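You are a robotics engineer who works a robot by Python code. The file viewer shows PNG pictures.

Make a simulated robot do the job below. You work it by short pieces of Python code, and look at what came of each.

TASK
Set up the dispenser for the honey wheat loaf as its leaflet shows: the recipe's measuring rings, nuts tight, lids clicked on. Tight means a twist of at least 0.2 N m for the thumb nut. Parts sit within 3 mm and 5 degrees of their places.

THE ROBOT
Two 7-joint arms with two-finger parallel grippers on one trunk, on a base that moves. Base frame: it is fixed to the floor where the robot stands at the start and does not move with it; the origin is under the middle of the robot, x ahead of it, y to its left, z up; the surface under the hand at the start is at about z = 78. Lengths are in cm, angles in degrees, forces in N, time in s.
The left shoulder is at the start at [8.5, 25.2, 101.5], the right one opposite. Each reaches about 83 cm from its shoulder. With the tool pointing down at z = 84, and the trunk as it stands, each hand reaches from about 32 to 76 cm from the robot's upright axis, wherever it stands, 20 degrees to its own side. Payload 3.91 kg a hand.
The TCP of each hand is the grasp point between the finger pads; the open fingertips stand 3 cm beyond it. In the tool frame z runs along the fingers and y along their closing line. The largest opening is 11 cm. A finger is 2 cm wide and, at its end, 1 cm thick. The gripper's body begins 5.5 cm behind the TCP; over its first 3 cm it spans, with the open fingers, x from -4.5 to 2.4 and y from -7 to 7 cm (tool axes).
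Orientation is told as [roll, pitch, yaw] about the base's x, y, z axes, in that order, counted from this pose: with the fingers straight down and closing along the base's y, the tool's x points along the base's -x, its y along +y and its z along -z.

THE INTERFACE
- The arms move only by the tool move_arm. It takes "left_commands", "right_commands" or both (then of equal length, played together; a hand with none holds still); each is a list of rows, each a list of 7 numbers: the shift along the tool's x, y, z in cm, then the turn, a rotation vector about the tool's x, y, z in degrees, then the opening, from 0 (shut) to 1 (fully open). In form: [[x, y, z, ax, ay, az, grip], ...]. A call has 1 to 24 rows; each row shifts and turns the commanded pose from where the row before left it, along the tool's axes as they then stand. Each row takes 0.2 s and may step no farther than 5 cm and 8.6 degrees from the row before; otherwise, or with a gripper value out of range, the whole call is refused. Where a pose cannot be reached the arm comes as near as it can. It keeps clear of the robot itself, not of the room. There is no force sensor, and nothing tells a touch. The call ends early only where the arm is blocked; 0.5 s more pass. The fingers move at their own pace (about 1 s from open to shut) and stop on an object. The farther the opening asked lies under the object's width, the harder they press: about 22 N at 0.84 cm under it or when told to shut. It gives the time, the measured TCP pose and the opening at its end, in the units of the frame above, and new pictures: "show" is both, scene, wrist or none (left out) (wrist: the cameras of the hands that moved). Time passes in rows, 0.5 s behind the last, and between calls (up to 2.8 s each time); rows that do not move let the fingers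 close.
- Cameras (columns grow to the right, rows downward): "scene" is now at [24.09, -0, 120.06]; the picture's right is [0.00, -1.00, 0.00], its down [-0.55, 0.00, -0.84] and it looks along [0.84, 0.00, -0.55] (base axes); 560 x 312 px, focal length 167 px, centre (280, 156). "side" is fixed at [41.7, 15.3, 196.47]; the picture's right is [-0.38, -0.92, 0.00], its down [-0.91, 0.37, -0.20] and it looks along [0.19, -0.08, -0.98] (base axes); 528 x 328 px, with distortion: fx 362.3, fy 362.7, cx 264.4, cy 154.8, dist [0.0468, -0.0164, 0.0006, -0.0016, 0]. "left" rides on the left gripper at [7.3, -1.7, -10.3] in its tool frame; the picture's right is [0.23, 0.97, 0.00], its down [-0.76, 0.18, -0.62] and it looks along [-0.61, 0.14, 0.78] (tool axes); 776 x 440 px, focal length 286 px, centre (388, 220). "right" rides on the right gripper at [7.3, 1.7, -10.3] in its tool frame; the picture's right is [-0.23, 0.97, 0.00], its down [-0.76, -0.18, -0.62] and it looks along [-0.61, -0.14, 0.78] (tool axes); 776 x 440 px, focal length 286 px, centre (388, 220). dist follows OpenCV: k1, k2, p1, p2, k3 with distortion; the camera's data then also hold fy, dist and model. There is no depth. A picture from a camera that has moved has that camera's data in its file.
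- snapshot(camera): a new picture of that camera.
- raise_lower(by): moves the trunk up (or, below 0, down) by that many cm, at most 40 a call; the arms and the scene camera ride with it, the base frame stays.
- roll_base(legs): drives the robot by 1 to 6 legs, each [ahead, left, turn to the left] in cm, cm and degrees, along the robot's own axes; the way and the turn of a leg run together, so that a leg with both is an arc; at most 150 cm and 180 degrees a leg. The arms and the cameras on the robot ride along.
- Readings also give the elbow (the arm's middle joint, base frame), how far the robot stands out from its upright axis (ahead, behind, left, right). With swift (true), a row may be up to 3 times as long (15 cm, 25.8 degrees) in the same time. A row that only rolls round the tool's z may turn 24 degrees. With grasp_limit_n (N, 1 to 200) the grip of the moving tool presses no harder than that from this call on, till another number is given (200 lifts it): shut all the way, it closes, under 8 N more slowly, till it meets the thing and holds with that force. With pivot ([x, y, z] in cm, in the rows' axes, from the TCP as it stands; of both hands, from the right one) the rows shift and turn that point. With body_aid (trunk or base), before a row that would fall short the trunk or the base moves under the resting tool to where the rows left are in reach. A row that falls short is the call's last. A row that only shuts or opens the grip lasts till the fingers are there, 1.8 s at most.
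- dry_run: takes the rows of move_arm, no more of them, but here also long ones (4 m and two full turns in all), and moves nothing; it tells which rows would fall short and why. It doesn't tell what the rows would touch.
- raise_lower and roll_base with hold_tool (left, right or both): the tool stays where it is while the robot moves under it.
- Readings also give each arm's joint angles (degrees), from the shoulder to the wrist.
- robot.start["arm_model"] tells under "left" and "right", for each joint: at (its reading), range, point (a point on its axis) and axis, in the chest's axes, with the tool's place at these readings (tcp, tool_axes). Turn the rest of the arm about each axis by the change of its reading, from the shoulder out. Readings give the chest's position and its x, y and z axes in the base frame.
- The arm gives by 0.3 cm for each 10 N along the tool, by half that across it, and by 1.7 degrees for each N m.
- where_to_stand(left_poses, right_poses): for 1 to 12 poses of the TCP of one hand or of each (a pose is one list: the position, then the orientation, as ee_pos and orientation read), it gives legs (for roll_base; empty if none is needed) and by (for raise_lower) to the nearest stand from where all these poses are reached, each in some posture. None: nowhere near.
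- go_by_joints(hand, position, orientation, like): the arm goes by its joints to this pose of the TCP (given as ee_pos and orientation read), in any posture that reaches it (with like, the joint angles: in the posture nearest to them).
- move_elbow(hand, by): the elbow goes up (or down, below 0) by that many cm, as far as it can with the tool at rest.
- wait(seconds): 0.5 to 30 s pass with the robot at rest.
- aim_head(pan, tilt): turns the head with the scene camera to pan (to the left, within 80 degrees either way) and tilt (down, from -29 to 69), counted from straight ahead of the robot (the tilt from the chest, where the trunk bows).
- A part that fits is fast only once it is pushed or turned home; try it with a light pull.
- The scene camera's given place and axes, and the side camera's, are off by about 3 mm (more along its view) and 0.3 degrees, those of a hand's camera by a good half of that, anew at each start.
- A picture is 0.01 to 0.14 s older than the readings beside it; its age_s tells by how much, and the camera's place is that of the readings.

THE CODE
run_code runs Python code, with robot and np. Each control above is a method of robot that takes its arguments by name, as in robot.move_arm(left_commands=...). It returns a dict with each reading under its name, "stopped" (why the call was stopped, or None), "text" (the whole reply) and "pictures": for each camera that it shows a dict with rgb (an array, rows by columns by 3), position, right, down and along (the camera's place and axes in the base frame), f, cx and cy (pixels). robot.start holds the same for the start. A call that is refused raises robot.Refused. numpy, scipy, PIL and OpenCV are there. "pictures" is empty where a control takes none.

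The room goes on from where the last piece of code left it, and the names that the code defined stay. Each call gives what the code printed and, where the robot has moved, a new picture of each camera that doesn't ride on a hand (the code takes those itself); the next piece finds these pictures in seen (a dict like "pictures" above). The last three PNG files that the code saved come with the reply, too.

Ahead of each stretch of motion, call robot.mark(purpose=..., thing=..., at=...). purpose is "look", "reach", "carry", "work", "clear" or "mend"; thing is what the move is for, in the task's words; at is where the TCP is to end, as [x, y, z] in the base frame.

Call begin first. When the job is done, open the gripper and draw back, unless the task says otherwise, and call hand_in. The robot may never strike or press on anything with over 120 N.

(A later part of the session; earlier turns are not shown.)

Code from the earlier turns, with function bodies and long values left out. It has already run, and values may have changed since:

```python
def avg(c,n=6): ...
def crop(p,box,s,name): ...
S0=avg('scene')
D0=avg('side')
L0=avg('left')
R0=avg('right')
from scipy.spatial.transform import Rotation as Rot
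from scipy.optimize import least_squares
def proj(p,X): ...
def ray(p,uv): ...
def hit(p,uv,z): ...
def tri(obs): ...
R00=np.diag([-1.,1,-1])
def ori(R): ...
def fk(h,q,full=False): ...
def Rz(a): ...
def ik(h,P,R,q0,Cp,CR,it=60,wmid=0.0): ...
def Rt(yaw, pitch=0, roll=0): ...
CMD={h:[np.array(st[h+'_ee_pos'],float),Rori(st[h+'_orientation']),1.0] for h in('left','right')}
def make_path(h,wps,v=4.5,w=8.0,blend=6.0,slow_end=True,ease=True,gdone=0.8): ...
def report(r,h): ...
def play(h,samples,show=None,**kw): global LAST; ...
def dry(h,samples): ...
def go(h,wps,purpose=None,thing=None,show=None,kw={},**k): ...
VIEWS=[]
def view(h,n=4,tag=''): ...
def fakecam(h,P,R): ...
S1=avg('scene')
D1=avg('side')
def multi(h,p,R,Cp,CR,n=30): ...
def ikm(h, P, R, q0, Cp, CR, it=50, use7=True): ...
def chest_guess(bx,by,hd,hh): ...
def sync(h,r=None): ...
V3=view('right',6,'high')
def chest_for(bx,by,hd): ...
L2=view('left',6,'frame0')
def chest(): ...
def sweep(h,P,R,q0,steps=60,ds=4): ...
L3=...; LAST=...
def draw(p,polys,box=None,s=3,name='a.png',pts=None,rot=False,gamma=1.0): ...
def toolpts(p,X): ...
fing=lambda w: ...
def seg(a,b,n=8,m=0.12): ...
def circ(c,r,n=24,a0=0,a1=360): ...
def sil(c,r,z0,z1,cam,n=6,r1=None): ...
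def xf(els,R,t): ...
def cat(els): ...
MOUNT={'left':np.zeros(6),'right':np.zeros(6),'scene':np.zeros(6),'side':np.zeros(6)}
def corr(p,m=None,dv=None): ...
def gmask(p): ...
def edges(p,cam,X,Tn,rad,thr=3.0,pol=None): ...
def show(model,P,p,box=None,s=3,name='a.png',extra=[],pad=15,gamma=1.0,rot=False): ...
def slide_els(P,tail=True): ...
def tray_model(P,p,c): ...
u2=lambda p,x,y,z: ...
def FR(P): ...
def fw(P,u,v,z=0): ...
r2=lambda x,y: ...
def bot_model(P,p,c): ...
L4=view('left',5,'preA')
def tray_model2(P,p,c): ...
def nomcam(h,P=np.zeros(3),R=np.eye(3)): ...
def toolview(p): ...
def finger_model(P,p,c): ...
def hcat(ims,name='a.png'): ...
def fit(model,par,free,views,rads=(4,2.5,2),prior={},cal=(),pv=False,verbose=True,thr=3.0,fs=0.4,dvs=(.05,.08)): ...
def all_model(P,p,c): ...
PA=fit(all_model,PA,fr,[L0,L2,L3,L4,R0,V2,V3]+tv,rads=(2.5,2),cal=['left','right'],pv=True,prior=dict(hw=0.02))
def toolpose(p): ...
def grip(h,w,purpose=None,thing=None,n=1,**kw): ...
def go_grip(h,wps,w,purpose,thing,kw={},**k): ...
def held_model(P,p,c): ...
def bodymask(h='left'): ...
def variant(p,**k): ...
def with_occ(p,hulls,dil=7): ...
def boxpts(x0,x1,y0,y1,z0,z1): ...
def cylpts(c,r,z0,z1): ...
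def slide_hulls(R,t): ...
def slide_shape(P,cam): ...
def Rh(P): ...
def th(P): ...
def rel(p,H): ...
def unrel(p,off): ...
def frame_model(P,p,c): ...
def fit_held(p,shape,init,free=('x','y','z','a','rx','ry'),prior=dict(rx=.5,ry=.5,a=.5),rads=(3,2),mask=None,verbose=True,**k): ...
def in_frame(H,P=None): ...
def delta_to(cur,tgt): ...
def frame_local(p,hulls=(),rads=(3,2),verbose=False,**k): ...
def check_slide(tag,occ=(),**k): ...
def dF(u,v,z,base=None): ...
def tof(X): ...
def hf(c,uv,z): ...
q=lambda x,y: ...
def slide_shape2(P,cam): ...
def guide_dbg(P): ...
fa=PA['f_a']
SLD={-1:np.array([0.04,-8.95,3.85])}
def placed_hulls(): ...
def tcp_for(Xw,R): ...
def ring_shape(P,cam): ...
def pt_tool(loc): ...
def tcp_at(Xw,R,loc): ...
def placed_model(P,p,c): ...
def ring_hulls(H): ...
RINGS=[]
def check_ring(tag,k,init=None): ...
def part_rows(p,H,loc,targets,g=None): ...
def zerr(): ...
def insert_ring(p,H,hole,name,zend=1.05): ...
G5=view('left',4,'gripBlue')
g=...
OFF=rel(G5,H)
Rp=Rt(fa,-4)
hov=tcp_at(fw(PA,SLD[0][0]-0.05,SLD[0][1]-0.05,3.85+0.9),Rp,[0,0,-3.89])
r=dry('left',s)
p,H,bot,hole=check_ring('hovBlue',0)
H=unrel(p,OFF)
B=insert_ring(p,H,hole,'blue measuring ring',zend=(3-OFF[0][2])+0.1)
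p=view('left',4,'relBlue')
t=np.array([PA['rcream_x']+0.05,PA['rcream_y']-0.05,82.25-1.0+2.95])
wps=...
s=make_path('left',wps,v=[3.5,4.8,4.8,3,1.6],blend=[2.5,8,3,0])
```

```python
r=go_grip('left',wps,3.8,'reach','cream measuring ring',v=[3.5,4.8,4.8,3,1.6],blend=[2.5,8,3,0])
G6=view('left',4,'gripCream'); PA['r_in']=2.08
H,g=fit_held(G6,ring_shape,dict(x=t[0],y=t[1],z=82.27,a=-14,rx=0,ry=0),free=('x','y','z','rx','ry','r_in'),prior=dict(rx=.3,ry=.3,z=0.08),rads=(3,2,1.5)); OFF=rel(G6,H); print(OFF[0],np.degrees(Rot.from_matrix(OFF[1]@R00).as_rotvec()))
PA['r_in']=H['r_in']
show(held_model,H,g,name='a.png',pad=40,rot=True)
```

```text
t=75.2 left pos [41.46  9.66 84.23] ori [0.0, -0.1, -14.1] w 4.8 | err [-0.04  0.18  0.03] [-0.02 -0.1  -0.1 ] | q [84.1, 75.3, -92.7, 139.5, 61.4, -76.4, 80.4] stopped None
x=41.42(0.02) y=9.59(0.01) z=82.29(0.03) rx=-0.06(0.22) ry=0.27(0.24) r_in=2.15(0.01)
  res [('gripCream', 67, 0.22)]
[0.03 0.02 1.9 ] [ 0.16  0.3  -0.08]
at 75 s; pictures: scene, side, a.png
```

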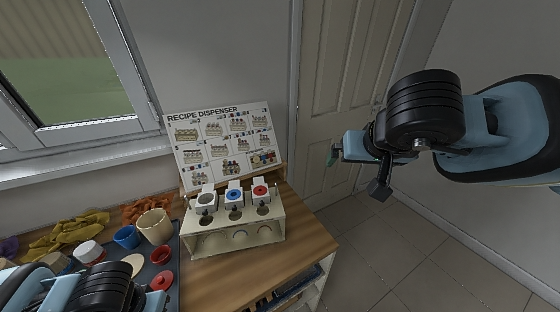

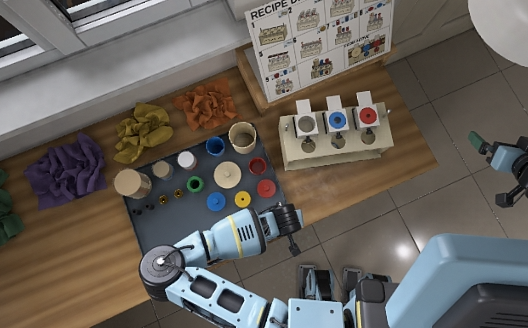

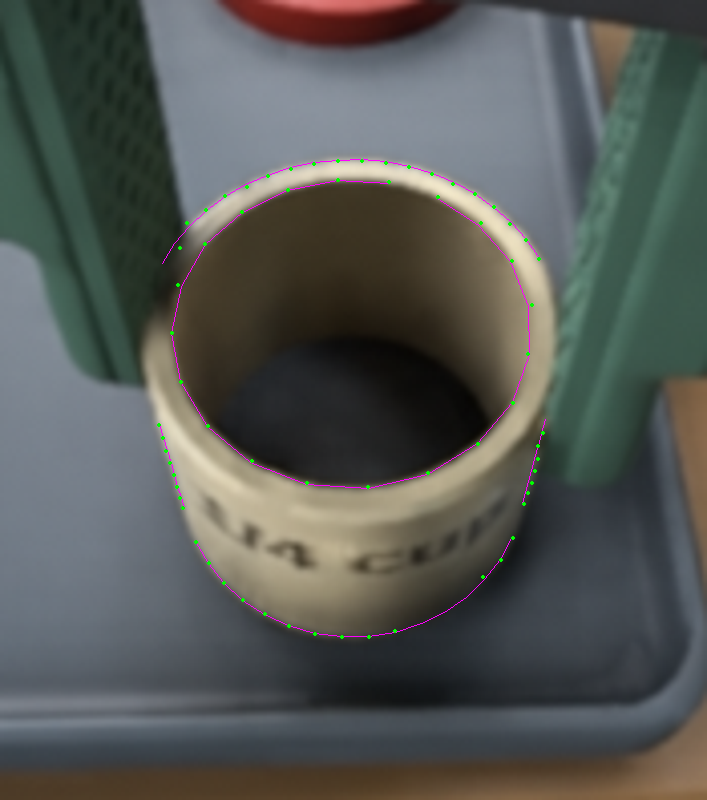

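```python
SLD[1][:2]=[0.03,9.04]
hov=tcp_at(fw(PA,SLD[1][0]-0.05,SLD[1][1],3.85+0.9),Rp,[0,0,-3.89])
wps=[(CMD['left'][0]+[0.8,0,6.0],None,None),(fw(PA,-12,13,12),Rt(fa,-2),None),(hov+Rz(fa)@[-2.5,0.0,2.6],Rp,None),(hov,Rp,None)]
s=make_path('left',wps,v=[3.5,4.8,4.5,2.0],blend=[2.5,6,2.5]); r=dry('left',s)
assert 'every row' in r['text']
robot.mark(purpose='carry',thing='cream measuring ring',at=hov.round(1).tolist()); play('left',s)
p,H,bot,hole=check_ring('hovCream',1)
H=unrel(p,OFF); print(tof(th(H)+Rh(H)@[0,0,-3.89]))
```

```text
12 rows; every row is in reach
t=77.9 left pos [ 64.4   -7.67 101.99] ori [-0.1, 3.9, -14.1] w 4.75 | err [-0.13 -0.05 -0.12] [-0.12 -0.07  0.17] | q [109.8, 38.0, -79.3, 79.6, 89.4, -100.5, 54.1] stopped None

  res [('hovCream', 42, 0.26)]
  dv [[0.06, 0.0, -0.14, 0.04, 0.04, 0.02]]
x=64.16(0.02) y=-7.59(0.01) z=100.20(0.03) rx=-0.32(0.25) ry=4.66(0.26)
  res [('hovCream', 68, 0.51)]
zs=3.83(0.03) u1=0.02(0.01) v1=9.05(0.02) a1=0.06(0.24) u0=-0.13(0.01) v0=0.04(0.01) a0=0.04(0.20)
  res [('hovCream', 54, 0.16)]
ring bottom [-0.25  8.95  4.75] top [0.07 8.97 8.63] ang [-0.32  4.66  0.14] hole [0.02 9.05 3.83] rel [ 0.06 -0.01  1.82]
[-0.19  8.98  4.66]
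at 78 s; pictures: scene, side, a.png
```

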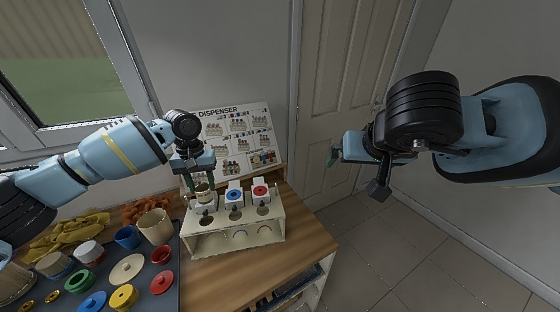

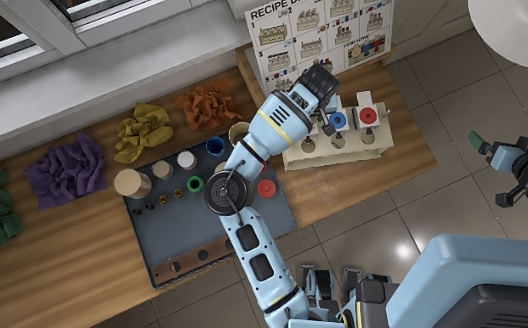

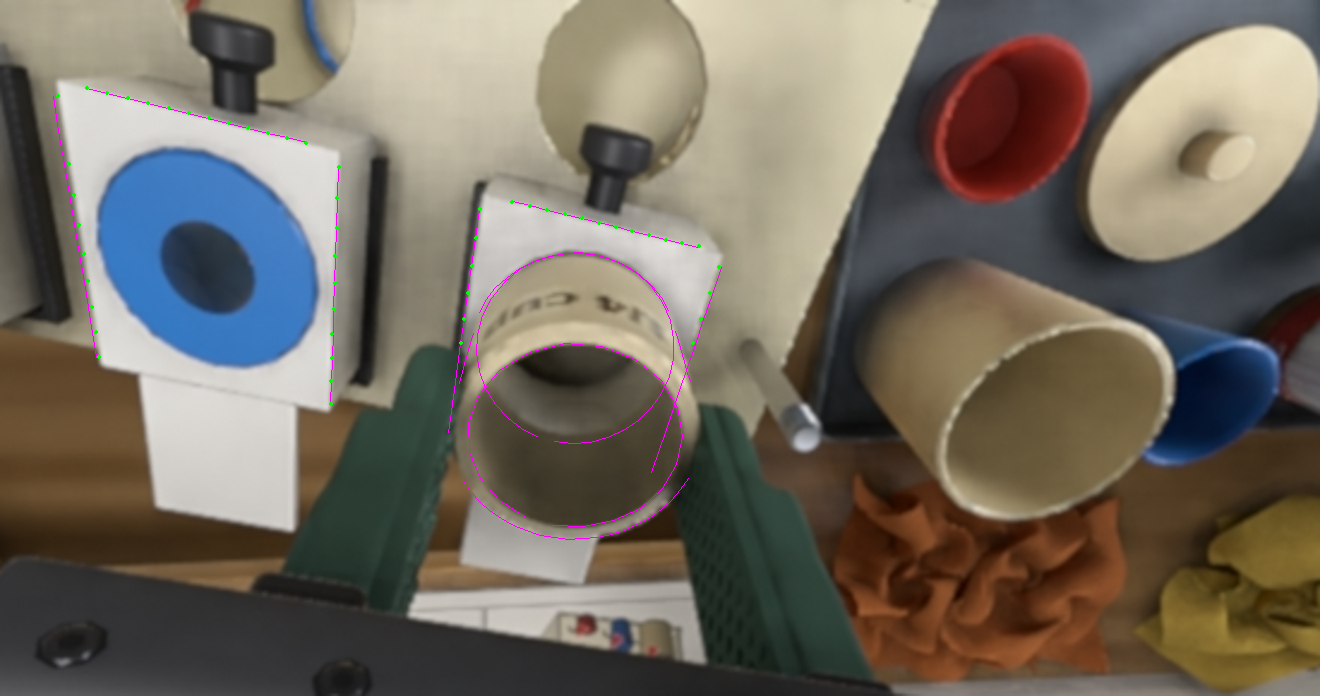

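```python
B=insert_ring(p,H,hole,'cream measuring ring',zend=(3-OFF[0][2])+0.12)
if zerr()<0.25 and np.allclose(CMD['left'][0],B[-1][0]):
    grip('left',5.7,'clear','cream measuring ring'); RINGS.append(1)
p=view('left',4,'relCream'); draw(corr(p),[],(230,30,600,290),3,'a.png',gamma=0.8)
VW={v['tag']:v for v in VIEWS}
for nm,o in dict(spA=[(L3,(908/2,495/2)),(L2,(1432/2,214/2)),(L0,(235+1151/5,25+1044/5))],spB=[(L3,(969/2,506/2)),(L2,(1503/2,199/2)),(L0,(235+1247/5,25+1060/5))],
  nutA=[(L3,(755/2,446/2)),(L2,(1262/2,239/2)),(L0,(235+909/5,25+968/5)),(L4,(200+765/4,20+968/4))],nutB=[(L3,(831/2,460/2)),(L2,(1333/2,224/2)),(L0,(235+1027/5,25+990/5)),(L4,(200+978/4,20+1001/4))]).items():
    print(nm,tri([(corr(a),b) for a,b in o]))
for nm,o in dict(st1=[(VW['hovCream'],(150+804/2.4,438/2.4)),(VW['hovBlue'],(150+1124/2.4,505/2.4)),(VW['setS2'],(130+1168/2.2,597/2.2))],st2=[(VW['hovRed'],(150+318/2.4,340/2.4)),(VW['setS3d'],(130+242/2.2,428/2.2)),(corr(V3),(262,81))]).items():
    X,e=tri([(corr(a) if a['tag']!='high' else a,b) for a,b in o]); print(nm,tof(X),e)
```

```text
t=79.0 left pos [ 64.48  -7.57 100.58] ori [0.1, 2.4, -14.2] w 4.75 | err [-0.11  0.02 -0.1 ] [-0.23 -0.12  0.07] | q [109.6, 38.8, -81.5, 81.2, 88.5, -97.7, 54.7] stopped None
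t=80.3 left pos [64.19 -7.4  98.52] ori [0.0, -0.2, -14.3] w 4.75 | err [-0.14  0.12 -0.16] [-0.28  0.1  -0.04] | q [107.6, 40.3, -81.9, 84.8, 85.4, -94.3, 56.4] stopped None
t=80.8 left pos [64.18 -7.4  98.5 ] ori [0.0, -0.2, -14.3] w 5.66 | err [-0.15  0.12 -0.18] [-0.28  0.1  -0.04] | q [107.6, 40.3, -81.9, 84.9, 85.4, -94.3, 56.4] stopped None
spA (array([61.6 , 45.82, 82.38]), [[-0.2, -0.5], [0.7, 0.7], [-0.0, -0.4]])
spB (array([61.24, 49.62, 82.86]), [[-0.1, -0.3], [0.3, 0.2], [-0.0, -0.1]])
nutA (array([61.98, 36.18, 79.92]), [[0.2, -0.0], [0.4, 0.3], [0.1, -0.2], [-0.4, -0.3]])
nutB (array([61.99, 41.17, 79.91]), [[-0.1, -0.2], [0.3, 0.3], [0.1, -0.2], [-0.1, -0.0]])
st1 [-0.05 14.67  6.06] [[-0.1, -0.8], [-0.6, 1.7], [0.7, -0.7]]
st2 [  0.21 -14.89   5.57] [[-0.7, 0.3], [3.3, -1.4], [-0.9, 1.2]]
at 81 s; pictures: scene, side, a.png
```

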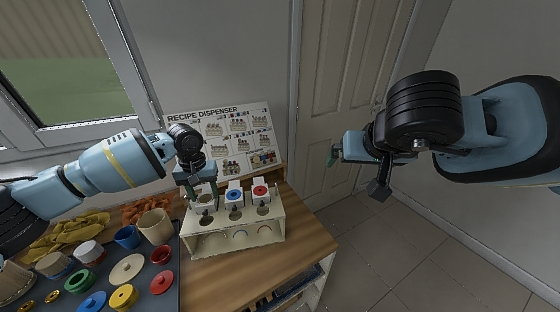

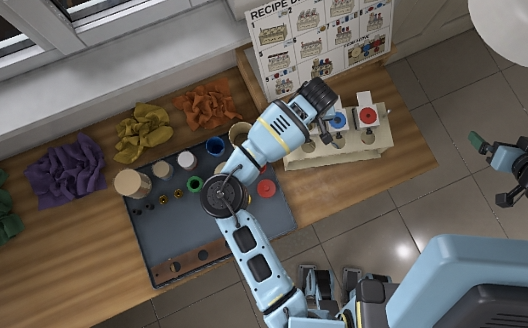

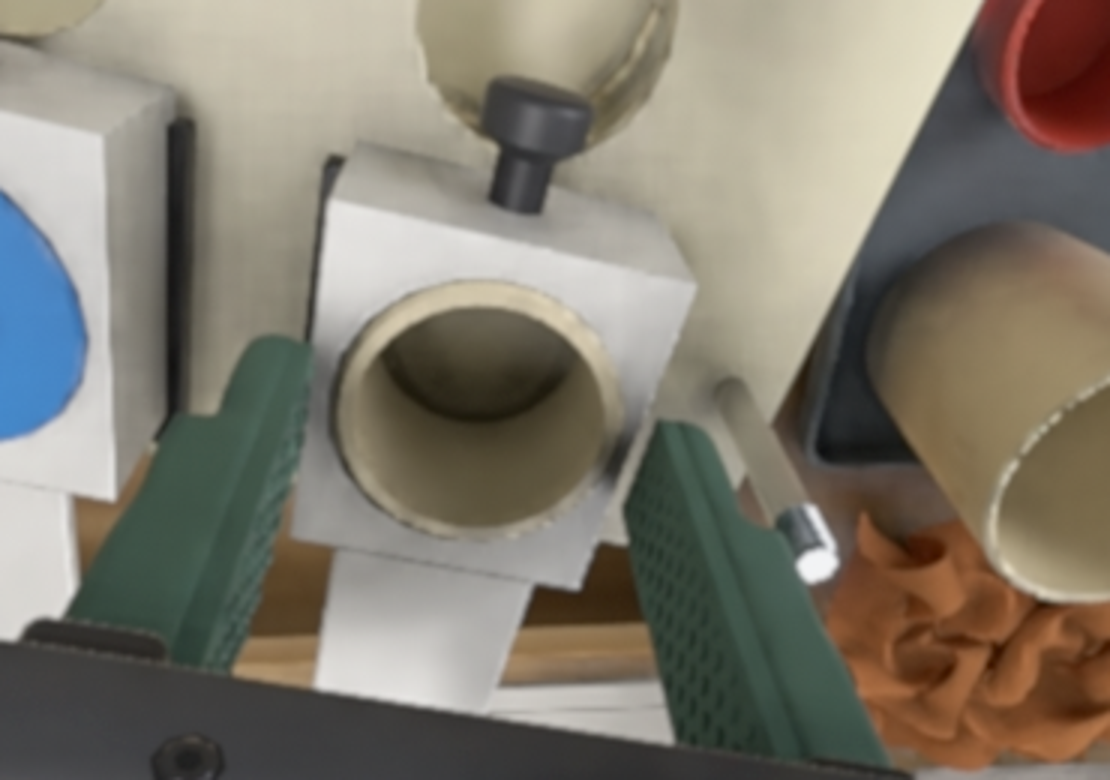

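```python
crop(L2,(490,100,776,240),6,'a.png')
S5=avg('scene'); D5=avg('side')
hcat([crop(S5,(0,215,130,300),7,'b.png'),crop(D5,(105,125,215,215),7,'b.png')],'b2.png')
# rail outline in the tool frame
ct=corr({**nomcam('left'),'hand':'left'})
def hit_x(c,uv,x): d=ray(c,uv); return c['position']+d*(x-c['position'][0])/d[0]
for uv in[(157,232),(610,302),(83,310),(669,381),(95,320),(655,380)]: print(uv,hit_x(ct,uv,2.4))
c1=variant(S1,hand='scene'); c2=variant(D1,hand='side'); Pr,Rr2=np.array([65.55,-22.94,113.99]),Rt(3,38)
for uv in[(330+(1378-1050)/7,40+178/7),(330+(1445-1050)/7,40+130/7),(330+(1520-1050)/7,40+152/7),(330+(1440-1050)/7,40+182/7)]:
    d=Rr2.T@ray(D1,uv); o=Rr2.T@(D1['position']-Pr); print(o+d*(-4.5-o[0])/d[0])
```

```text
(157, 232) [ 2.4  -5.41 -5.63]
(610, 302) [ 2.4   5.18 -5.6 ]
(83, 310) [ 2.4  -5.4  -7.44]
(669, 381) [ 2.4   5.25 -7.48]
(95, 320) [ 2.4  -5.14 -7.58]
(655, 380) [ 2.4  4.9 -7.5]
[-4.5   1.87 -6.56]
[-4.5  -1.36 -5.24]
[-4.5  -1.27 -9.45]
[-4.5   1.18 -8.96]
at 81 s; pictures: a.png, b.png, b2.png
```

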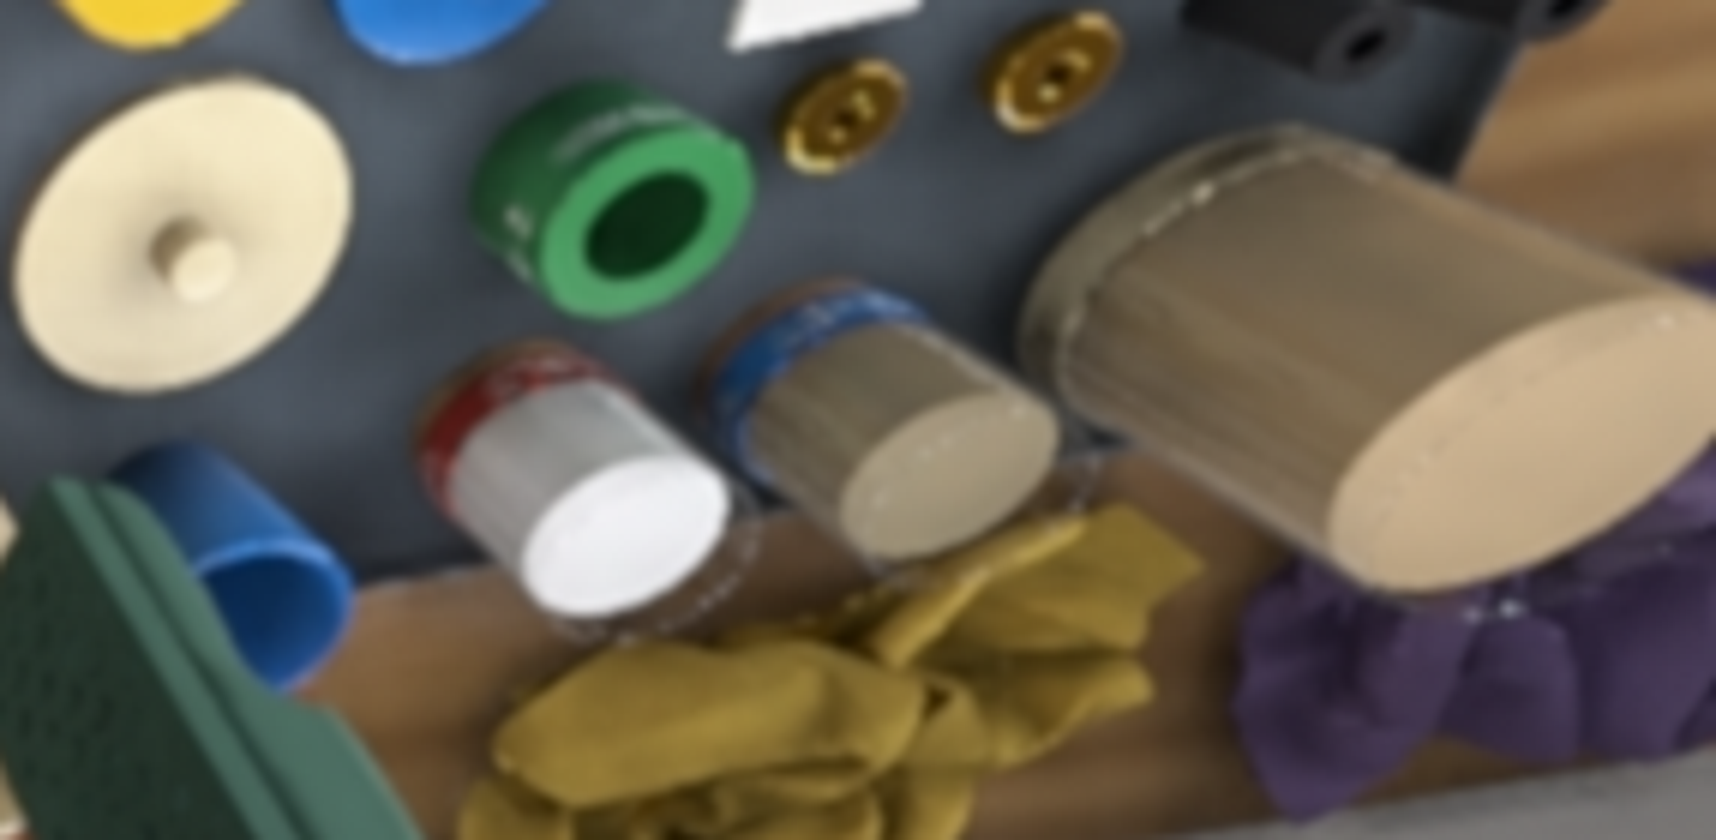

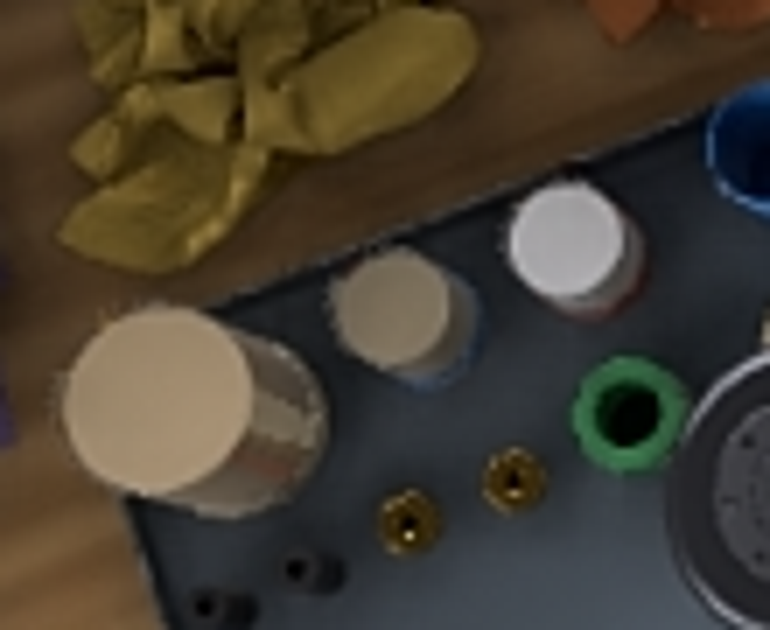

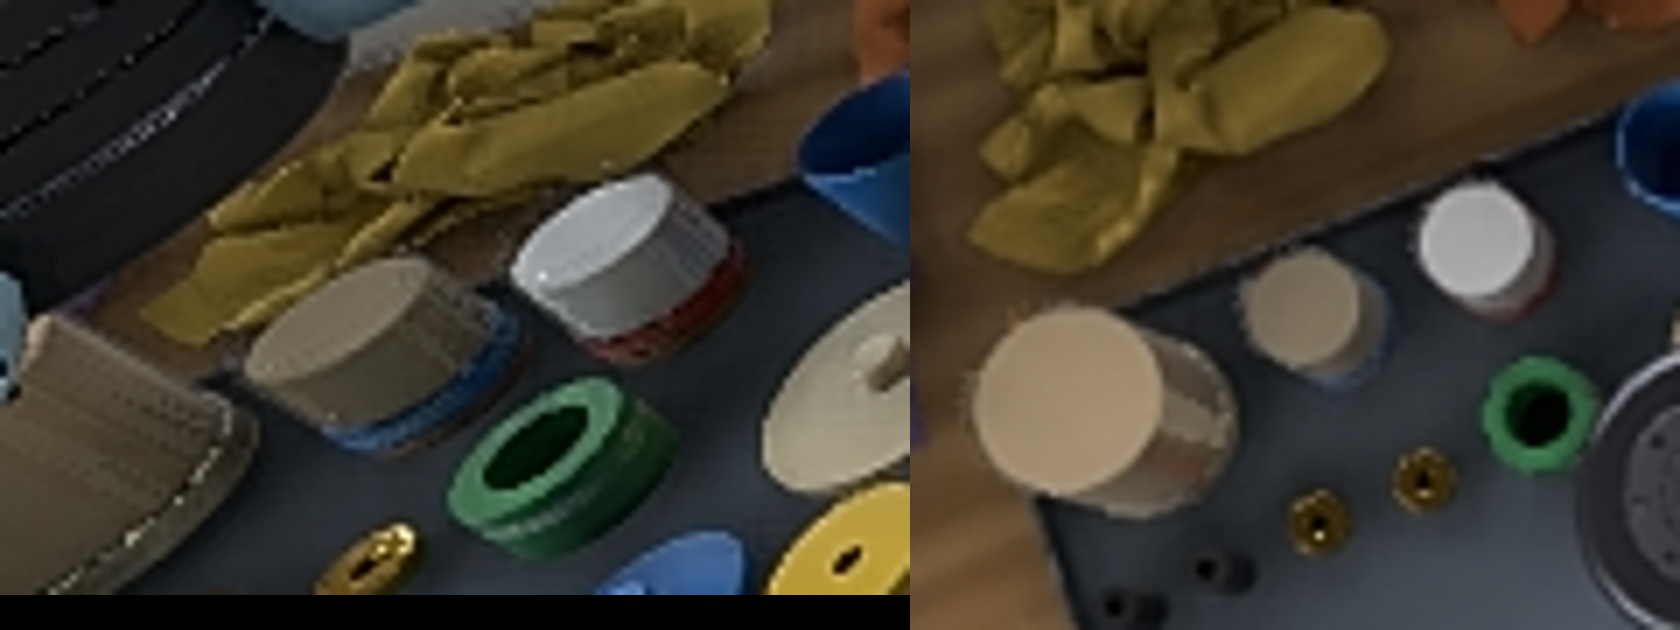

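```python
D0.update(hand='side',tag='D0'); S0.update(hand='scene',tag='S0'); R0['back']=True
# side camera: point based calibration on known things
kn=[('rred',(631,656)),('rblue',(806,702)),('rcream',(902,660)),('ryel',(713,546)),('rgreen',(473,471))]
Xk=[[PA[k+'_x'],PA[k+'_y'],82.3] for k,_ in kn]+[[PA['s%s_x'%k],PA['s%s_y'%k],82.2] for k in'ABC']+[fw(PA,PA['h_u'],v) for v in(9,0,-9)]+[[PA['p_x'],PA['p_y']+v,80] for v in(-14.8,0,14.8)]
uk=[u for _,u in kn]+[(488,665),(369,714),(251,763),(1041,280),(1190,259),(1339,238),(738,730),(514,825),(285,925)]
uk=np.array(uk)/5+[100,90]
sol=least_squares(lambda m:np.r_[((proj(corr(D0,m),Xk)-uk)/0.3).ravel(),m/[.3,.3,.8,.3,.3,.3]],np.zeros(6)); MOUNT['side']=sol.x; print('side',sol.x,np.abs(proj(corr(D0),Xk)-uk).max())
def hop_model(P,p,c):
    e=[]
    for k in p['hops']:
        cc=np.array([P[k+'x'],P[k+'y'],P[k+'z']]); e+=[circ(cc,P[k+'r'],28)]
    return e
PH={}
for k,o in dict(R=[(L2,(490+625/6,100+535/6)),(L0,(235+700/5,25+1172/5)),(D0,(100+430/5,90+348/5))],B=[(L2,(490+950/6,100+476/6)),(L0,(235+892/5,25+1200/5)),(D0,(100+304/5,90+393/5))],C=[(L2,(490+1540/6,100+442/6)),(D0,(100+137/5,90+462/5))]).items():
    X,e=tri([(corr(a),b) for a,b in o]); print(k,X,e); PH.update({k+'x':X[0],k+'y':X[1],k+'z':X[2],k+'r':2.4 if k!='C' else 4.0})
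vs=[variant(L2,hops='RBC'),variant(L0,hops='RBC'),variant(D0,hops='RBC')]
PH=fit(hop_model,PH,list(PH),vs,rads=(3,2))
ex=[circ([PH[k+'x'],PH[k+'y'],z],PH[k+'r']+0.25,40,0,359.9)[0] for k in'RBC' for z in(PH[k+'z']+1.5,79.5)]
show(hop_model,PH,vs[0],(540,110,776,230),7,'a.png',extra=ex,gamma=0.8)
```

```text
side [ 0.14  0.19  0.09 -0.13  0.13 -0.08] 0.46584891496794967
R [70.09 29.48 85.21] [[-0.3, -0.1], [0.2, 0.4], [0.1, 0.2]]
B [70.31 37.63 84.93] [[-0.9, -0.1], [0.5, 0.8], [0.3, 0.6]]
C [69.13 47.21 89.19] [[-0.2, 0.2], [-0.1, 0.4]]
Rx=70.26(0.06) Ry=29.54(0.05) Rz=85.20(0.08) Rr=2.53(0.02) Bx=70.32(0.05) By=37.61(0.05) Bz=85.07(0.07) Br=2.51(0.02) Cx=69.27(0.05) Cy=47.02(0.06) Cz=89.31(0.06) Cr=3.91(0.02)
  res [('frame0', 75, 0.12), ('L0', 22, 0.17), ('D0', 84, 0.14)]
at 81 s; pictures: a.png
```

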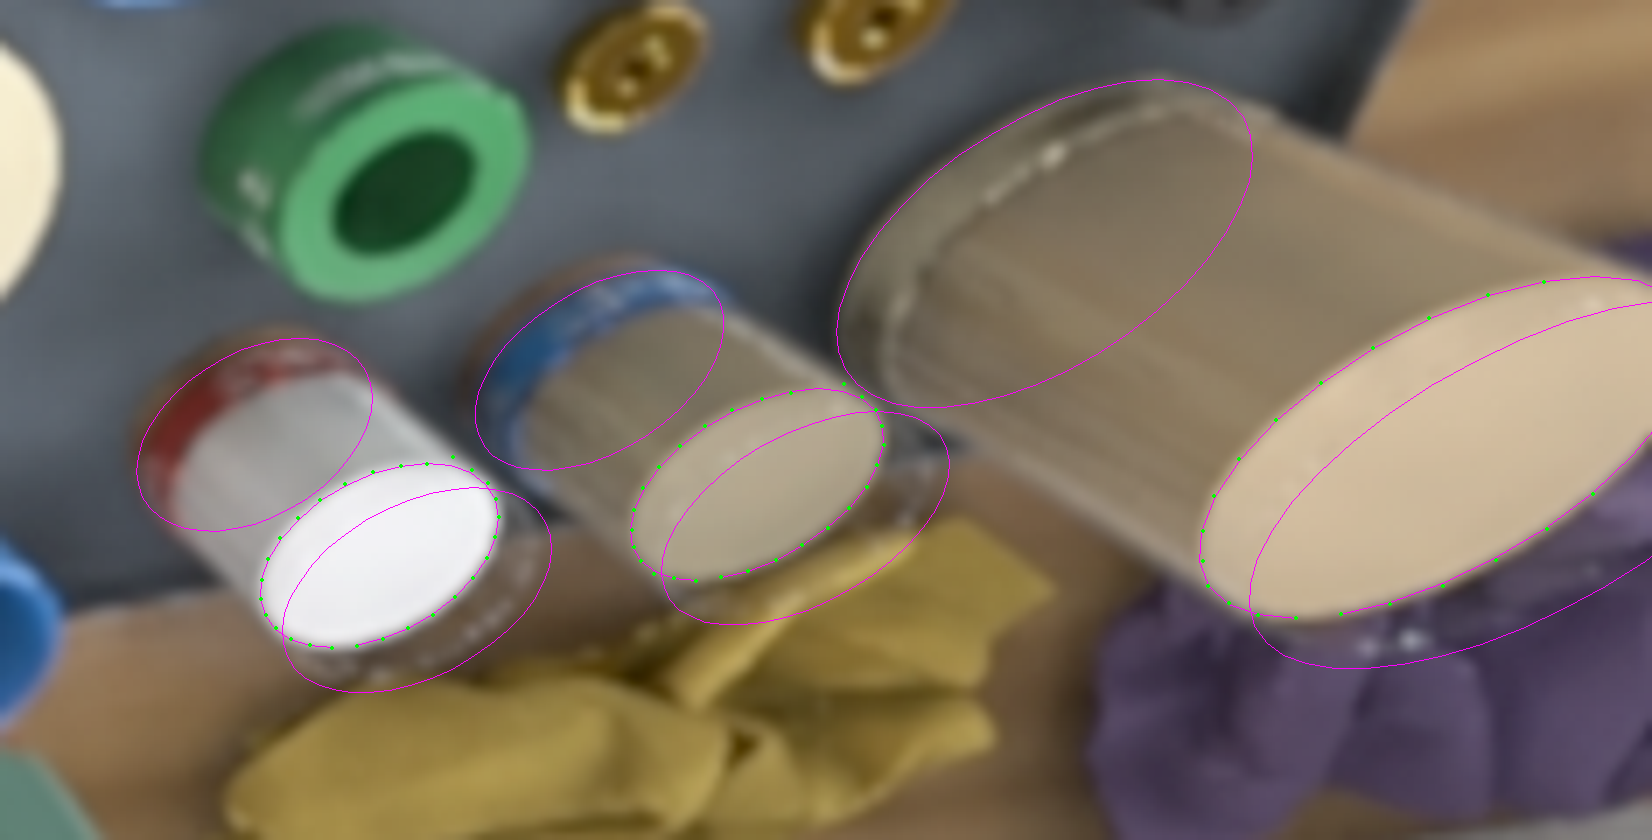

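```python
Rs=Rt(0,18); gp=np.array([61.5,45.77,81.75]); t=gp-Rs[:,2]*1.9
pre=t-Rs[:,2]*4.2
wps=[(dF(-0.5,0,4.2),None,None),([58,12,102],Rt(-6,6),4/11),(pre-Rs[:,2]*4+[0,-1,0],Rs,2.8/11),(pre,None,None)]
s=make_path('left',wps,v=[3.5,4.8,4.8,2.5],blend=[2,9,3]); r=dry('left',s); assert 'every row' in r['text']
robot.mark(purpose='reach',thing='spacer',at=t.round(1).tolist()); play('left',s)
p=view('left',5,'preSpA'); PSA=p
draw(corr(p),[[[61.5,45.77,82.5]],[[61.4,49.7,82.5]],[[61.98,36.18,79.9]],[[61.99,41.17,79.9]]],(150,20,650,300),3.2,'a.png',gamma=0.7)
```

```text
16 rows; every row is in reach
t=84.6 left pos [59.77 46.04 87.37] ori [0.3, -17.9, -0.4] w 2.81 | err [ 0.16  0.27 -0.18] [ 0.29  0.1  -0.31] | q [99.2, 107.9, -103.3, 92.8, 88.5, -46.5, 12.7] stopped None
at 85 s; pictures: scene, side, a.png
```

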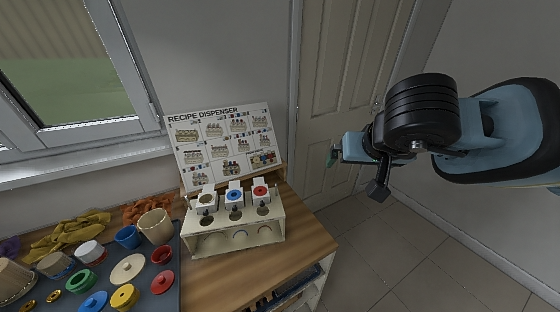

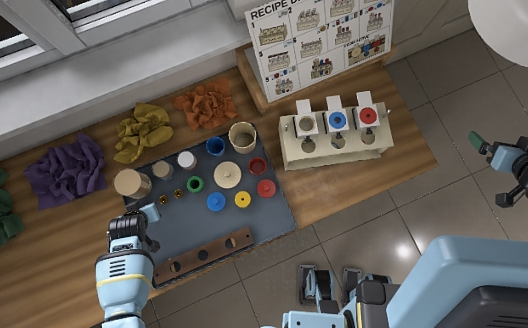

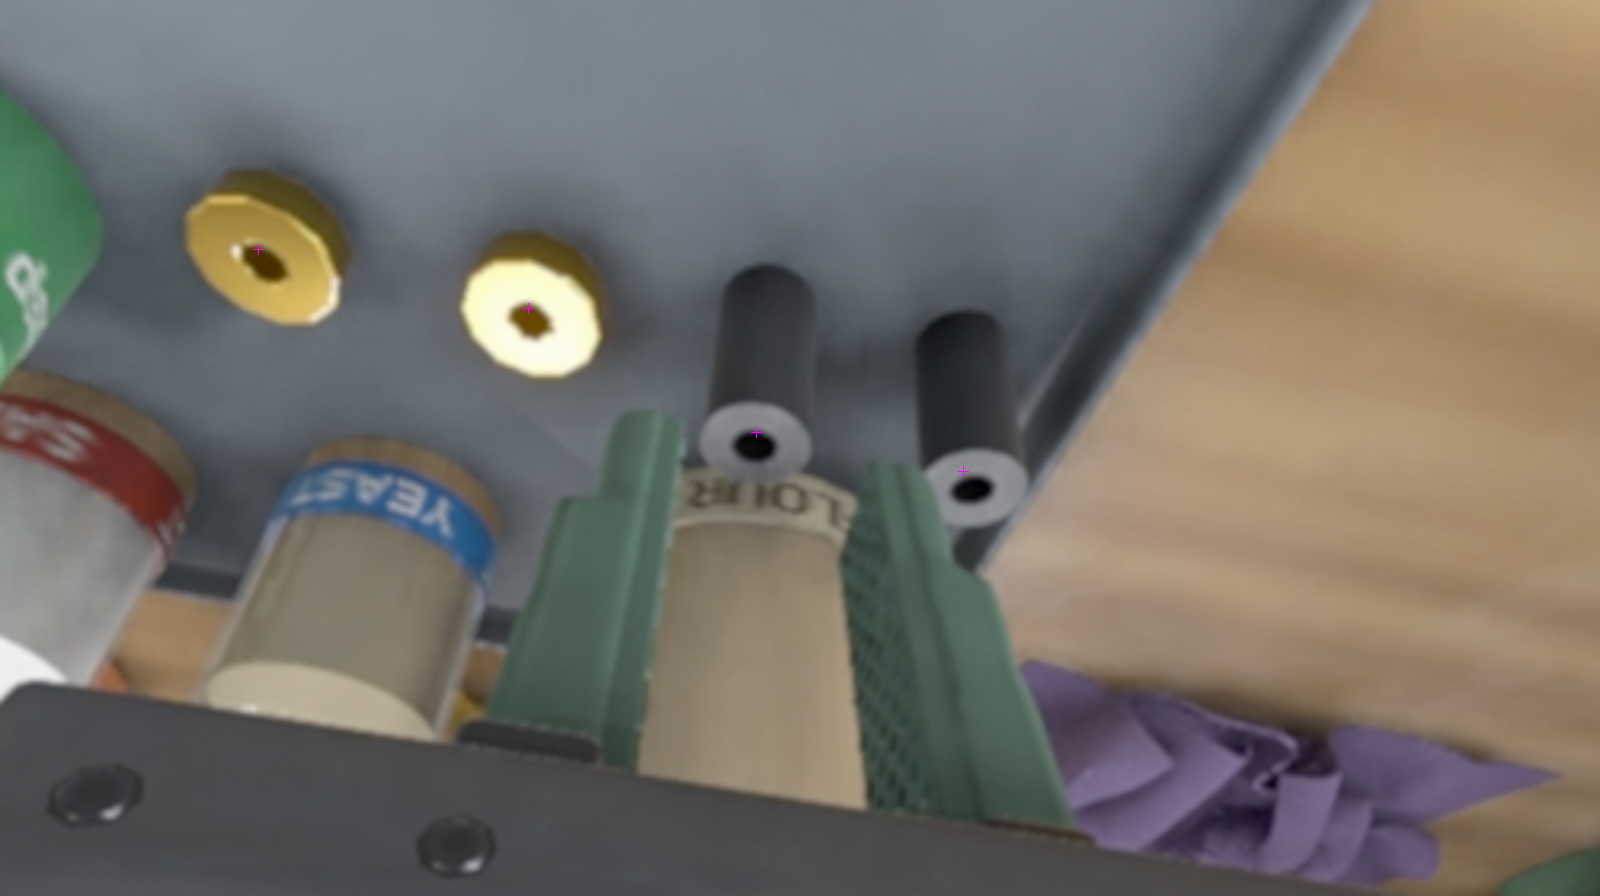

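```python
def cyl_els(cc,R,h,rin,cam,top=True,n=16):
    a=np.degrees(np.arctan2(cam[1]-cc[1],cam[0]-cc[0])); cc=np.array(cc,float)
    e=[circ(cc,R,n) if top else circ(cc,R,n,a+100,a+260),circ(cc-[0,0,h],R,10,a-70,a+70)]
    if rin: e+=[circ(cc,rin,10)]
    if h>2: e+=sil(cc,R,cc[2]-h+0.2,cc[2]-0.6,cam,6)
    return e
def small_model(P,p,c):
    e=[]
    for k in'AB':
        e+=cyl_els([P['sp%sx'%k],P['sp%sy'%k],P['spz']],P['spR'],P['sph'],P['spr'],c['position'])
        e+=cyl_els([P['n%sx'%k],P['n%sy'%k],P['nz']],P['nR'],P['nh'],P['nr'],c['position'],top=False)
    return e
PS=dict(spAx=61.6,spAy=45.77,spBx=61.6,spBy=49.8,spz=82.6,spR=1.0,sph=4.0,spr=0.4,nAx=62.2,nAy=36.2,nBx=62.2,nBy=41.2,nz=79.8,nR=1.5,nh=1.2,nr=0.42)
PS=fit(small_model,PS,list(PS),[PSA,variant(L3),variant(L2),variant(L0)],rads=(4,2,1.5),pv=True)
show(small_model,PS,PSA,name='a.png',gamma=0.7); print(toolpose(PSA)[0]-PSA['cmd'][0])
```

```text
spAx=61.48(0.07) spAy=45.74(0.05) spBx=61.47(0.07) spBy=49.88(0.06) spz=82.79(0.08) spR=0.95(0.01) sph=4.00(0.03) spr=0.36(0.01) nAx=62.22(0.06) nAy=36.22(0.04) nBx=62.21(0.06) nBy=41.20(0.04) nz=79.90(0.07) nR=1.32(0.01) nh=1.42(0.04) nr=0.37(0.01)
  res [('preSpA', 148, 0.21), ('tray1', 151, 0.21), ('frame0', 151, 0.29), ('L0', 144, 0.2)]
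  dv [[-0.02, -0.04, 0.02, 0.04, 0.0, 0.01], [0.01, 0.0, -0.02, -0.01, 0.01, -0.01], [0.02, 0.02, -0.01, -0.04, 0.04, 0.05], [0.0, 0.01, -0.0, -0.01, 0.0, 0.01]]
[ 0.15  0.1  -0.08]
at 85 s; pictures: a.png
```

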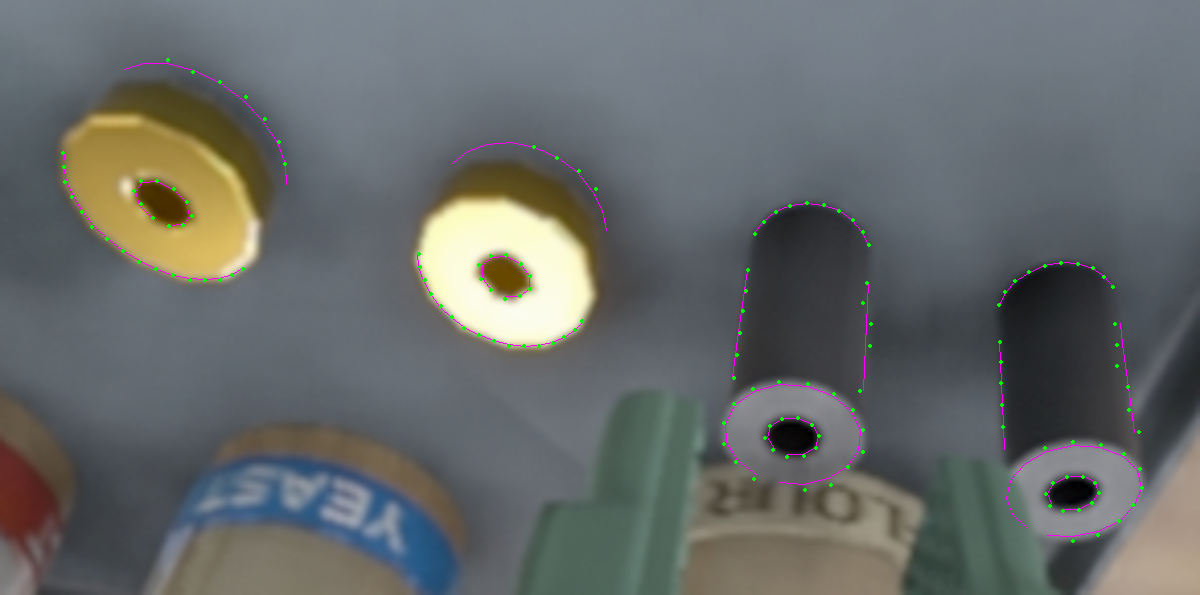

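```python
gp=np.array([61.52,45.66,81.8]); t=gp-Rs[:,2]*1.9
r=go_grip('left',[(t,Rs,2.8/11)],0.8,'reach','spacer',v=1.8)
G7=view('left',5,'gripSpA')
def spacer_shape(P,cam):
    a=np.degrees(np.arctan2(cam[1],cam[0])); R,h=P['spR'],P['sph']
    return [circ([0,0,0],R,10,a+125,a+235),circ([0,0,0],R,10,a-55,a+55),circ([0,0,0],P['spr'],12),circ([0,0,-h],R,12,a-70,a+70)]+sil([0,0],R,-h+0.1,-2.3,cam,6)
PA.update(spR=0.95,sph=4.0,spr=0.37)
for z in(82.4,82.8):
    X=hit(corr(G7),proj(corr(G7),[[61.48,45.74,82.79]])[0],z)
    H,g=fit_held(G7,spacer_shape,dict(x=X[0],y=X[1],z=z,a=0,rx=0,ry=0),free=('x','y','spR','sph','spr'),rads=(4,2,2)); print(rel(G7,H)[0])
show(held_model,H,g,name='a.png',pad=40,gamma=0.6)
```

```text
t=86.4 left pos [60.92 45.75 83.47] ori [0.3, -18.0, -0.4] w 1.89 | err [-0.01  0.09 -0.14] [ 0.29 -0.   -0.31] | q [98.1, 103.1, -107.7, 88.3, 90.1, -40.3, 12.7] stopped None
x=61.73(0.01) y=45.74(0.01) spR=1.01(0.01) sph=4.09(0.03) spr=0.40(0.01)
  res [('gripSpA', 54, 0.28)]
[-0.52  0.01  1.28]
x=61.21(0.01) y=45.66(0.01) spR=0.96(0.01) sph=3.90(0.03) spr=0.38(0.01)
  res [('gripSpA', 54, 0.29)]
[-0.15 -0.07  0.74]
at 86 s; pictures: scene, side, a.png
```

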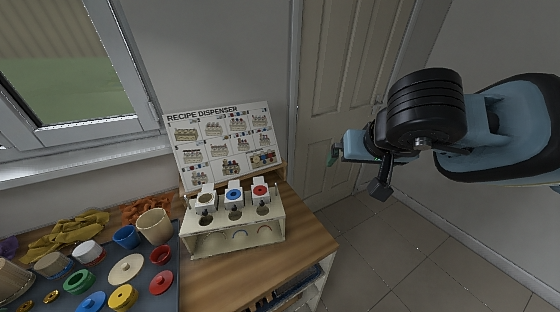

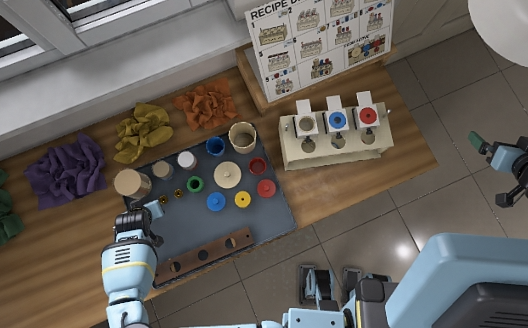

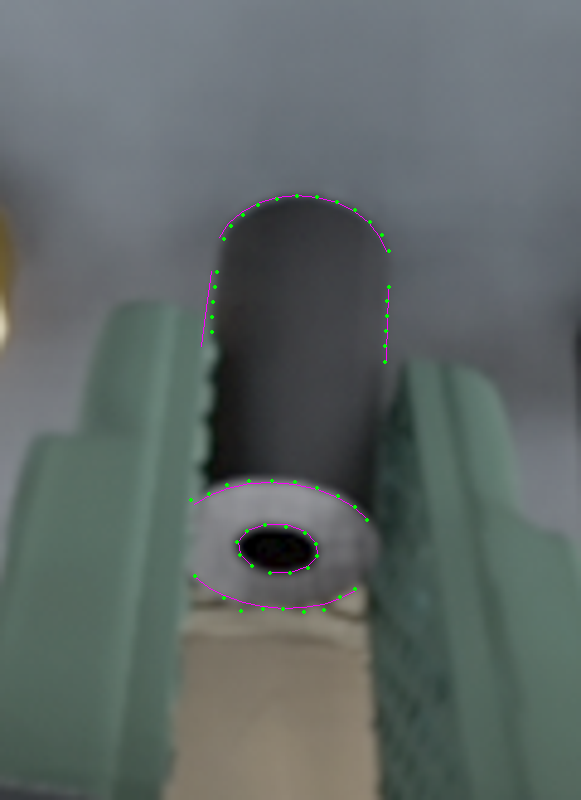

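```python
X=hit(corr(G7),proj(corr(G7),[[61.48,45.74,82.79]])[0],82.38)
PA.update(spR=1.0,sph=4.08,spr=0.4)
H,g=fit_held(G7,spacer_shape,dict(x=X[0],y=X[1],z=82.38,a=0,rx=0,ry=0),free=('x','y','rx','ry'),prior=dict(rx=.4,ry=.3),rads=(2,2)); OFF=rel(G7,H); print(OFF[0])
sync('right'); CMD['right'][2]=1.0
Cp,CR=chest()
pts=[fw(PA,0,-14.8,6),fw(PA,0,14.8,6),fw(PA,0,-14.8,0),fw(PA,0,9,18),fw(PA,0,-9,13),fw(PA,-5.7,-9,0)]
for camp,yaw,pit in[([45,-52,100],25,62),([46,-50,101],25,62),([47,-52,100.5],30,65),([44,-50,101],20,62)]:
    R=Rt(yaw,pit); P_=np.array(camp)-R@[7.3,1.7,-10.3]; c=nomcam('right',P_,R)
    q,e=ik('right',P_,R,LAST['right_joint angles'],Cp,CR,150)
    print(camp,'tcp',P_,'tip-stud',np.linalg.norm(P_+3*R[:,2]-pts[0]).round(1),q.round(0),round(e,2),(Cp+CR@fk('right',q,True)[2][3]).round(0)); print(proj(c,pts).round(0).tolist())
```

```text
x=61.76(0.01) y=45.75(0.01) rx=0.24(0.25) ry=0.03(0.24)
  res [('gripSpA', 47, 0.3)]
[-0.54  0.03  1.31]
[45, -52, 100] tcp [ 57.07 -48.25 101.61] tip-stud 16.8 [ 136.   27. -145.   79. -129.  -19. -117.] 0.0 [ 16. -55. 127.]
[[627.0, 81.0], [728.0, 78.0], [621.0, -24.0], [717.0, 189.0], [662.0, 174.0], [796.0, -78.0]]
[46, -50, 101] tcp [ 58.07 -46.25 102.61] tip-stud 15.1 [ 130.   35. -127.   85.  -86.    1. -170.] 3.99 [ 13. -57. 124.]
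[[621.0, 60.0], [731.0, 67.0], [614.0, -58.0], [719.0, 184.0], [660.0, 165.0], [809.0, -123.0]]
[47, -52, 100.5] tcp [ 58.61 -47.26 102.76] tip-stud 16.0 [ 134.   24. -145.   72. -131.  -27. -115.] 0.0 [ 17. -54. 126.]
[[619.0, 53.0], [694.0, 63.0], [616.0, -63.0], [683.0, 172.0], [644.0, 154.0], [787.0, -113.0]]
[44, -50, 101] tcp [ 56.35 -47.31 102.61] tip-stud 16.2 [ 125.   39. -118.   88.  -90.    7. -170.] 0.92 [ 12. -59. 122.]
[[630.0, 60.0], [771.0, 56.0], [624.0, -53.0], [752.0, 181.0], [675.0, 161.0], [830.0, -129.0]]
at 86 s; pictures: none, as the robot has not moved
```

```python
R=Rt(42,60); P_=np.array([45.5,-53,100.5])-R@[7.3,1.7,-10.3]; c=nomcam('right',P_,R); print(P_,np.linalg.norm(P_+3*R[:,2]-pts[0]),proj(c,pts).round(0).tolist())
for q,el in sweep('right',P_,R,[100,30,-100,75,-120,-30,-115])[::6]: print(q.round(0),el.round(0))
s=make_path('right',[([48,-47,108],Rt(5,50),0.4),(P_,R,0.0)],blend=8); dry('right',s)
RV=(P_,R)
```

```text
[ 55.98 -45.85 101.67] 13.751459282861548 [[517.0, 116.0], [575.0, 123.0], [506.0, 35.0], [578.0, 206.0], [545.0, 192.0], [606.0, 17.0]]
[ 134.   24. -145.   71. -149.  -37. -105.] [ 17. -54. 126.]
12 rows; right hand would fall short: row 9, 10, 11, 12 (row 9: joint 7 at its end (1 is at the shoulder); short by 2.2 cm and 8.0 degrees; another posture of the arm reaches the last pose; with body_aid the robot looks for a place from which the rows are in reach)
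at 86 s; pictures: scene, side
```

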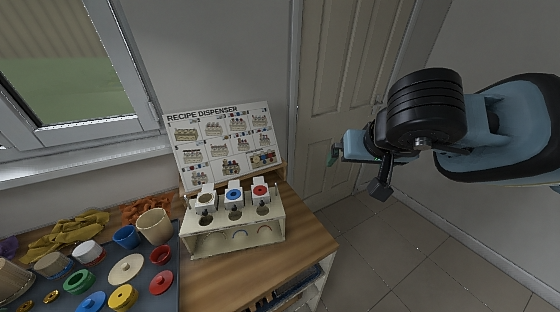

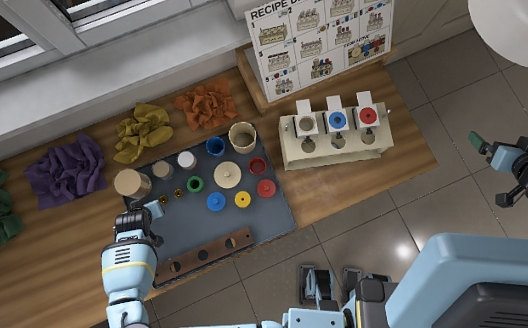

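```python
qR=np.array(LAST['right_joint angles']); res=[]
def free_px(uv,shut):
    u,v=uv
    if not(25<u<750 and 15<v): return False
    if v>290-(u-165)*0.142-12: return False
    if shut: return not(v>140 and 320<u<460)
    return not((v>165 and u<310) or (v>115 and u>490))
vis=[fw(PA,0,-14.8,6),fw(PA,0,14.8,6),fw(PA,0,-14.8,3),fw(PA,0,-14.8,10),fw(PA,0,14.8,10),fw(PA,0,9,17),fw(PA,0,-9,13)]
for camp in([45,-52,101],[44,-52,104]):
  for yaw in range(0,91,15):
    for pit in range(40,111,10):
      for roll in range(-180,180,30):
        R=Rt(yaw,pit,roll); P_=np.array(camp)-R@[7.3,1.7,-10.3]; c=nomcam('right',P_,R)
        if np.any((np.array(vis)-c['position'])@c['along']<5): continue
        uv=proj(c,vis); tip=P_+3*R[:,2]
        if np.linalg.norm((tip-vis[0])[:2])<13 or tip[2]<94: continue
        sh=[all(free_px(x,s_) for x in uv) for s_ in(False,True)]
        if not any(sh): continue
        q,e=ik('right',P_,R,qR,Cp,CR,60)
        if e<0.1: res.append((np.abs(q-qR).sum(),camp,yaw,pit,roll,sh,q.round(0),uv[:2].round(0).tolist(),P_.round(0)))
for x in sorted(res,key=lambda x:x[0])[:14]: print(x)
```

```text
(np.float64(249.5008231032025), [44, -52, 104], 90, 110, -180, [False, True], array([ 74.,  27., -54.,  57., -17.,  97., -94.]), [[628.0, 170.0], [551.0, 132.0]], array([ 42., -40., 101.]))
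(np.float64(252.27880268901868), [45, -52, 101], 90, 110, -180, [False, True], array([ 75.,  22., -55.,  46., -19., 103., -98.]), [[614.0, 129.0], [543.0, 114.0]], array([ 43., -40.,  98.]))
(np.float64(264.9038118128112), [44, -52, 104], 75, 110, -180, [False, True], array([ 69.,  27., -47.,  63., -21.,  82., -96.]), [[524.0, 179.0], [461.0, 148.0]], array([ 46., -40., 101.]))
(np.float64(280.14769365609163), [44, -52, 104], 90, 100, 150, [False, True], array([  82.,   18.,  -54.,   37.,  -29.,  105., -127.]), [[515.0, 200.0], [480.0, 141.0]], array([ 46., -41.,  99.]))
(np.float64(283.1525461215579), [44, -52, 104], 75, 110, -150, [False, True], array([ 68.,  36., -51.,  76., -15.,  76., -67.]), [[623.0, 85.0], [528.0, 92.0]], array([ 42., -40., 102.]))
(np.float64(293.8057116270645), [44, -52, 104], 60, 100, -150, [False, True], array([ 63.,  37., -45.,  82., -29.,  58., -63.]), [[494.0, 99.0], [422.0, 106.0]], array([ 45., -40., 100.]))
(np.float64(294.85454503114033), [44, -52, 104], 30, 70, -150, [True, True], array([ 66.,  45., -51.,  99., -90.,  30.,  -3.]), [[267.0, 96.0], [192.0, 124.0]], array([ 48., -44.,  95.]))
(np.float64(305.628307761589), [44, -52, 104], 30, 100, -180, [False, True], array([ 56.,  27., -31.,  80., -47.,  34., -90.]), [[287.0, 179.0], [210.0, 159.0]], array([ 53., -45.,  99.]))
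(np.float64(311.9525660830199), [45, -52, 101], 30, 60, 0, [False, True], array([ 136.,   26., -145.,   77., -142.,  -23., -106.]), [[584.0, 89.0], [671.0, 96.0]], array([ 57., -47., 102.]))
(np.float64(321.2858590173095), [44, -52, 104], 15, 100, -180, [False, True], array([ 53.,  23., -26.,  84., -61.,  20., -83.]), [[204.0, 210.0], [100.0, 196.0]], array([ 55., -47.,  99.]))
(np.float64(326.80624018214894), [44, -52, 104], 15, 70, -150, [False, True], array([  62.,   40.,  -46.,  102., -127.,   31.,   32.]), [[228.0, 171.0], [151.0, 210.0]], array([ 50., -45.,  95.]))
(np.float64(354.34238210535506), [45, -52, 101], 15, 110, -180, [False, True], array([  52.,   12.,  -17.,   72.,  -44.,   31., -110.]), [[186.0, 224.0], [97.0, 221.0]], array([ 56., -47.,  98.]))
(np.float64(389.8908427582351), [44, -52, 104], 60, 60, -60, [False, True], array([ 143.,   34., -145.,   95., -160.,  -40., -170.]), [[305.0, 54.0], [325.0, 130.0]], array([ 45., -39., 103.]))
(np.float64(403.75735418946414), [45, -52, 101], 75, 60, -30, [False, True], array([ 137.,   27., -145.,   79., -162.,  -59., -144.]), [[262.0, 103.0], [312.0, 142.0]], array([ 46., -39., 102.]))
at 86 s; pictures: none, as the robot has not moved
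```

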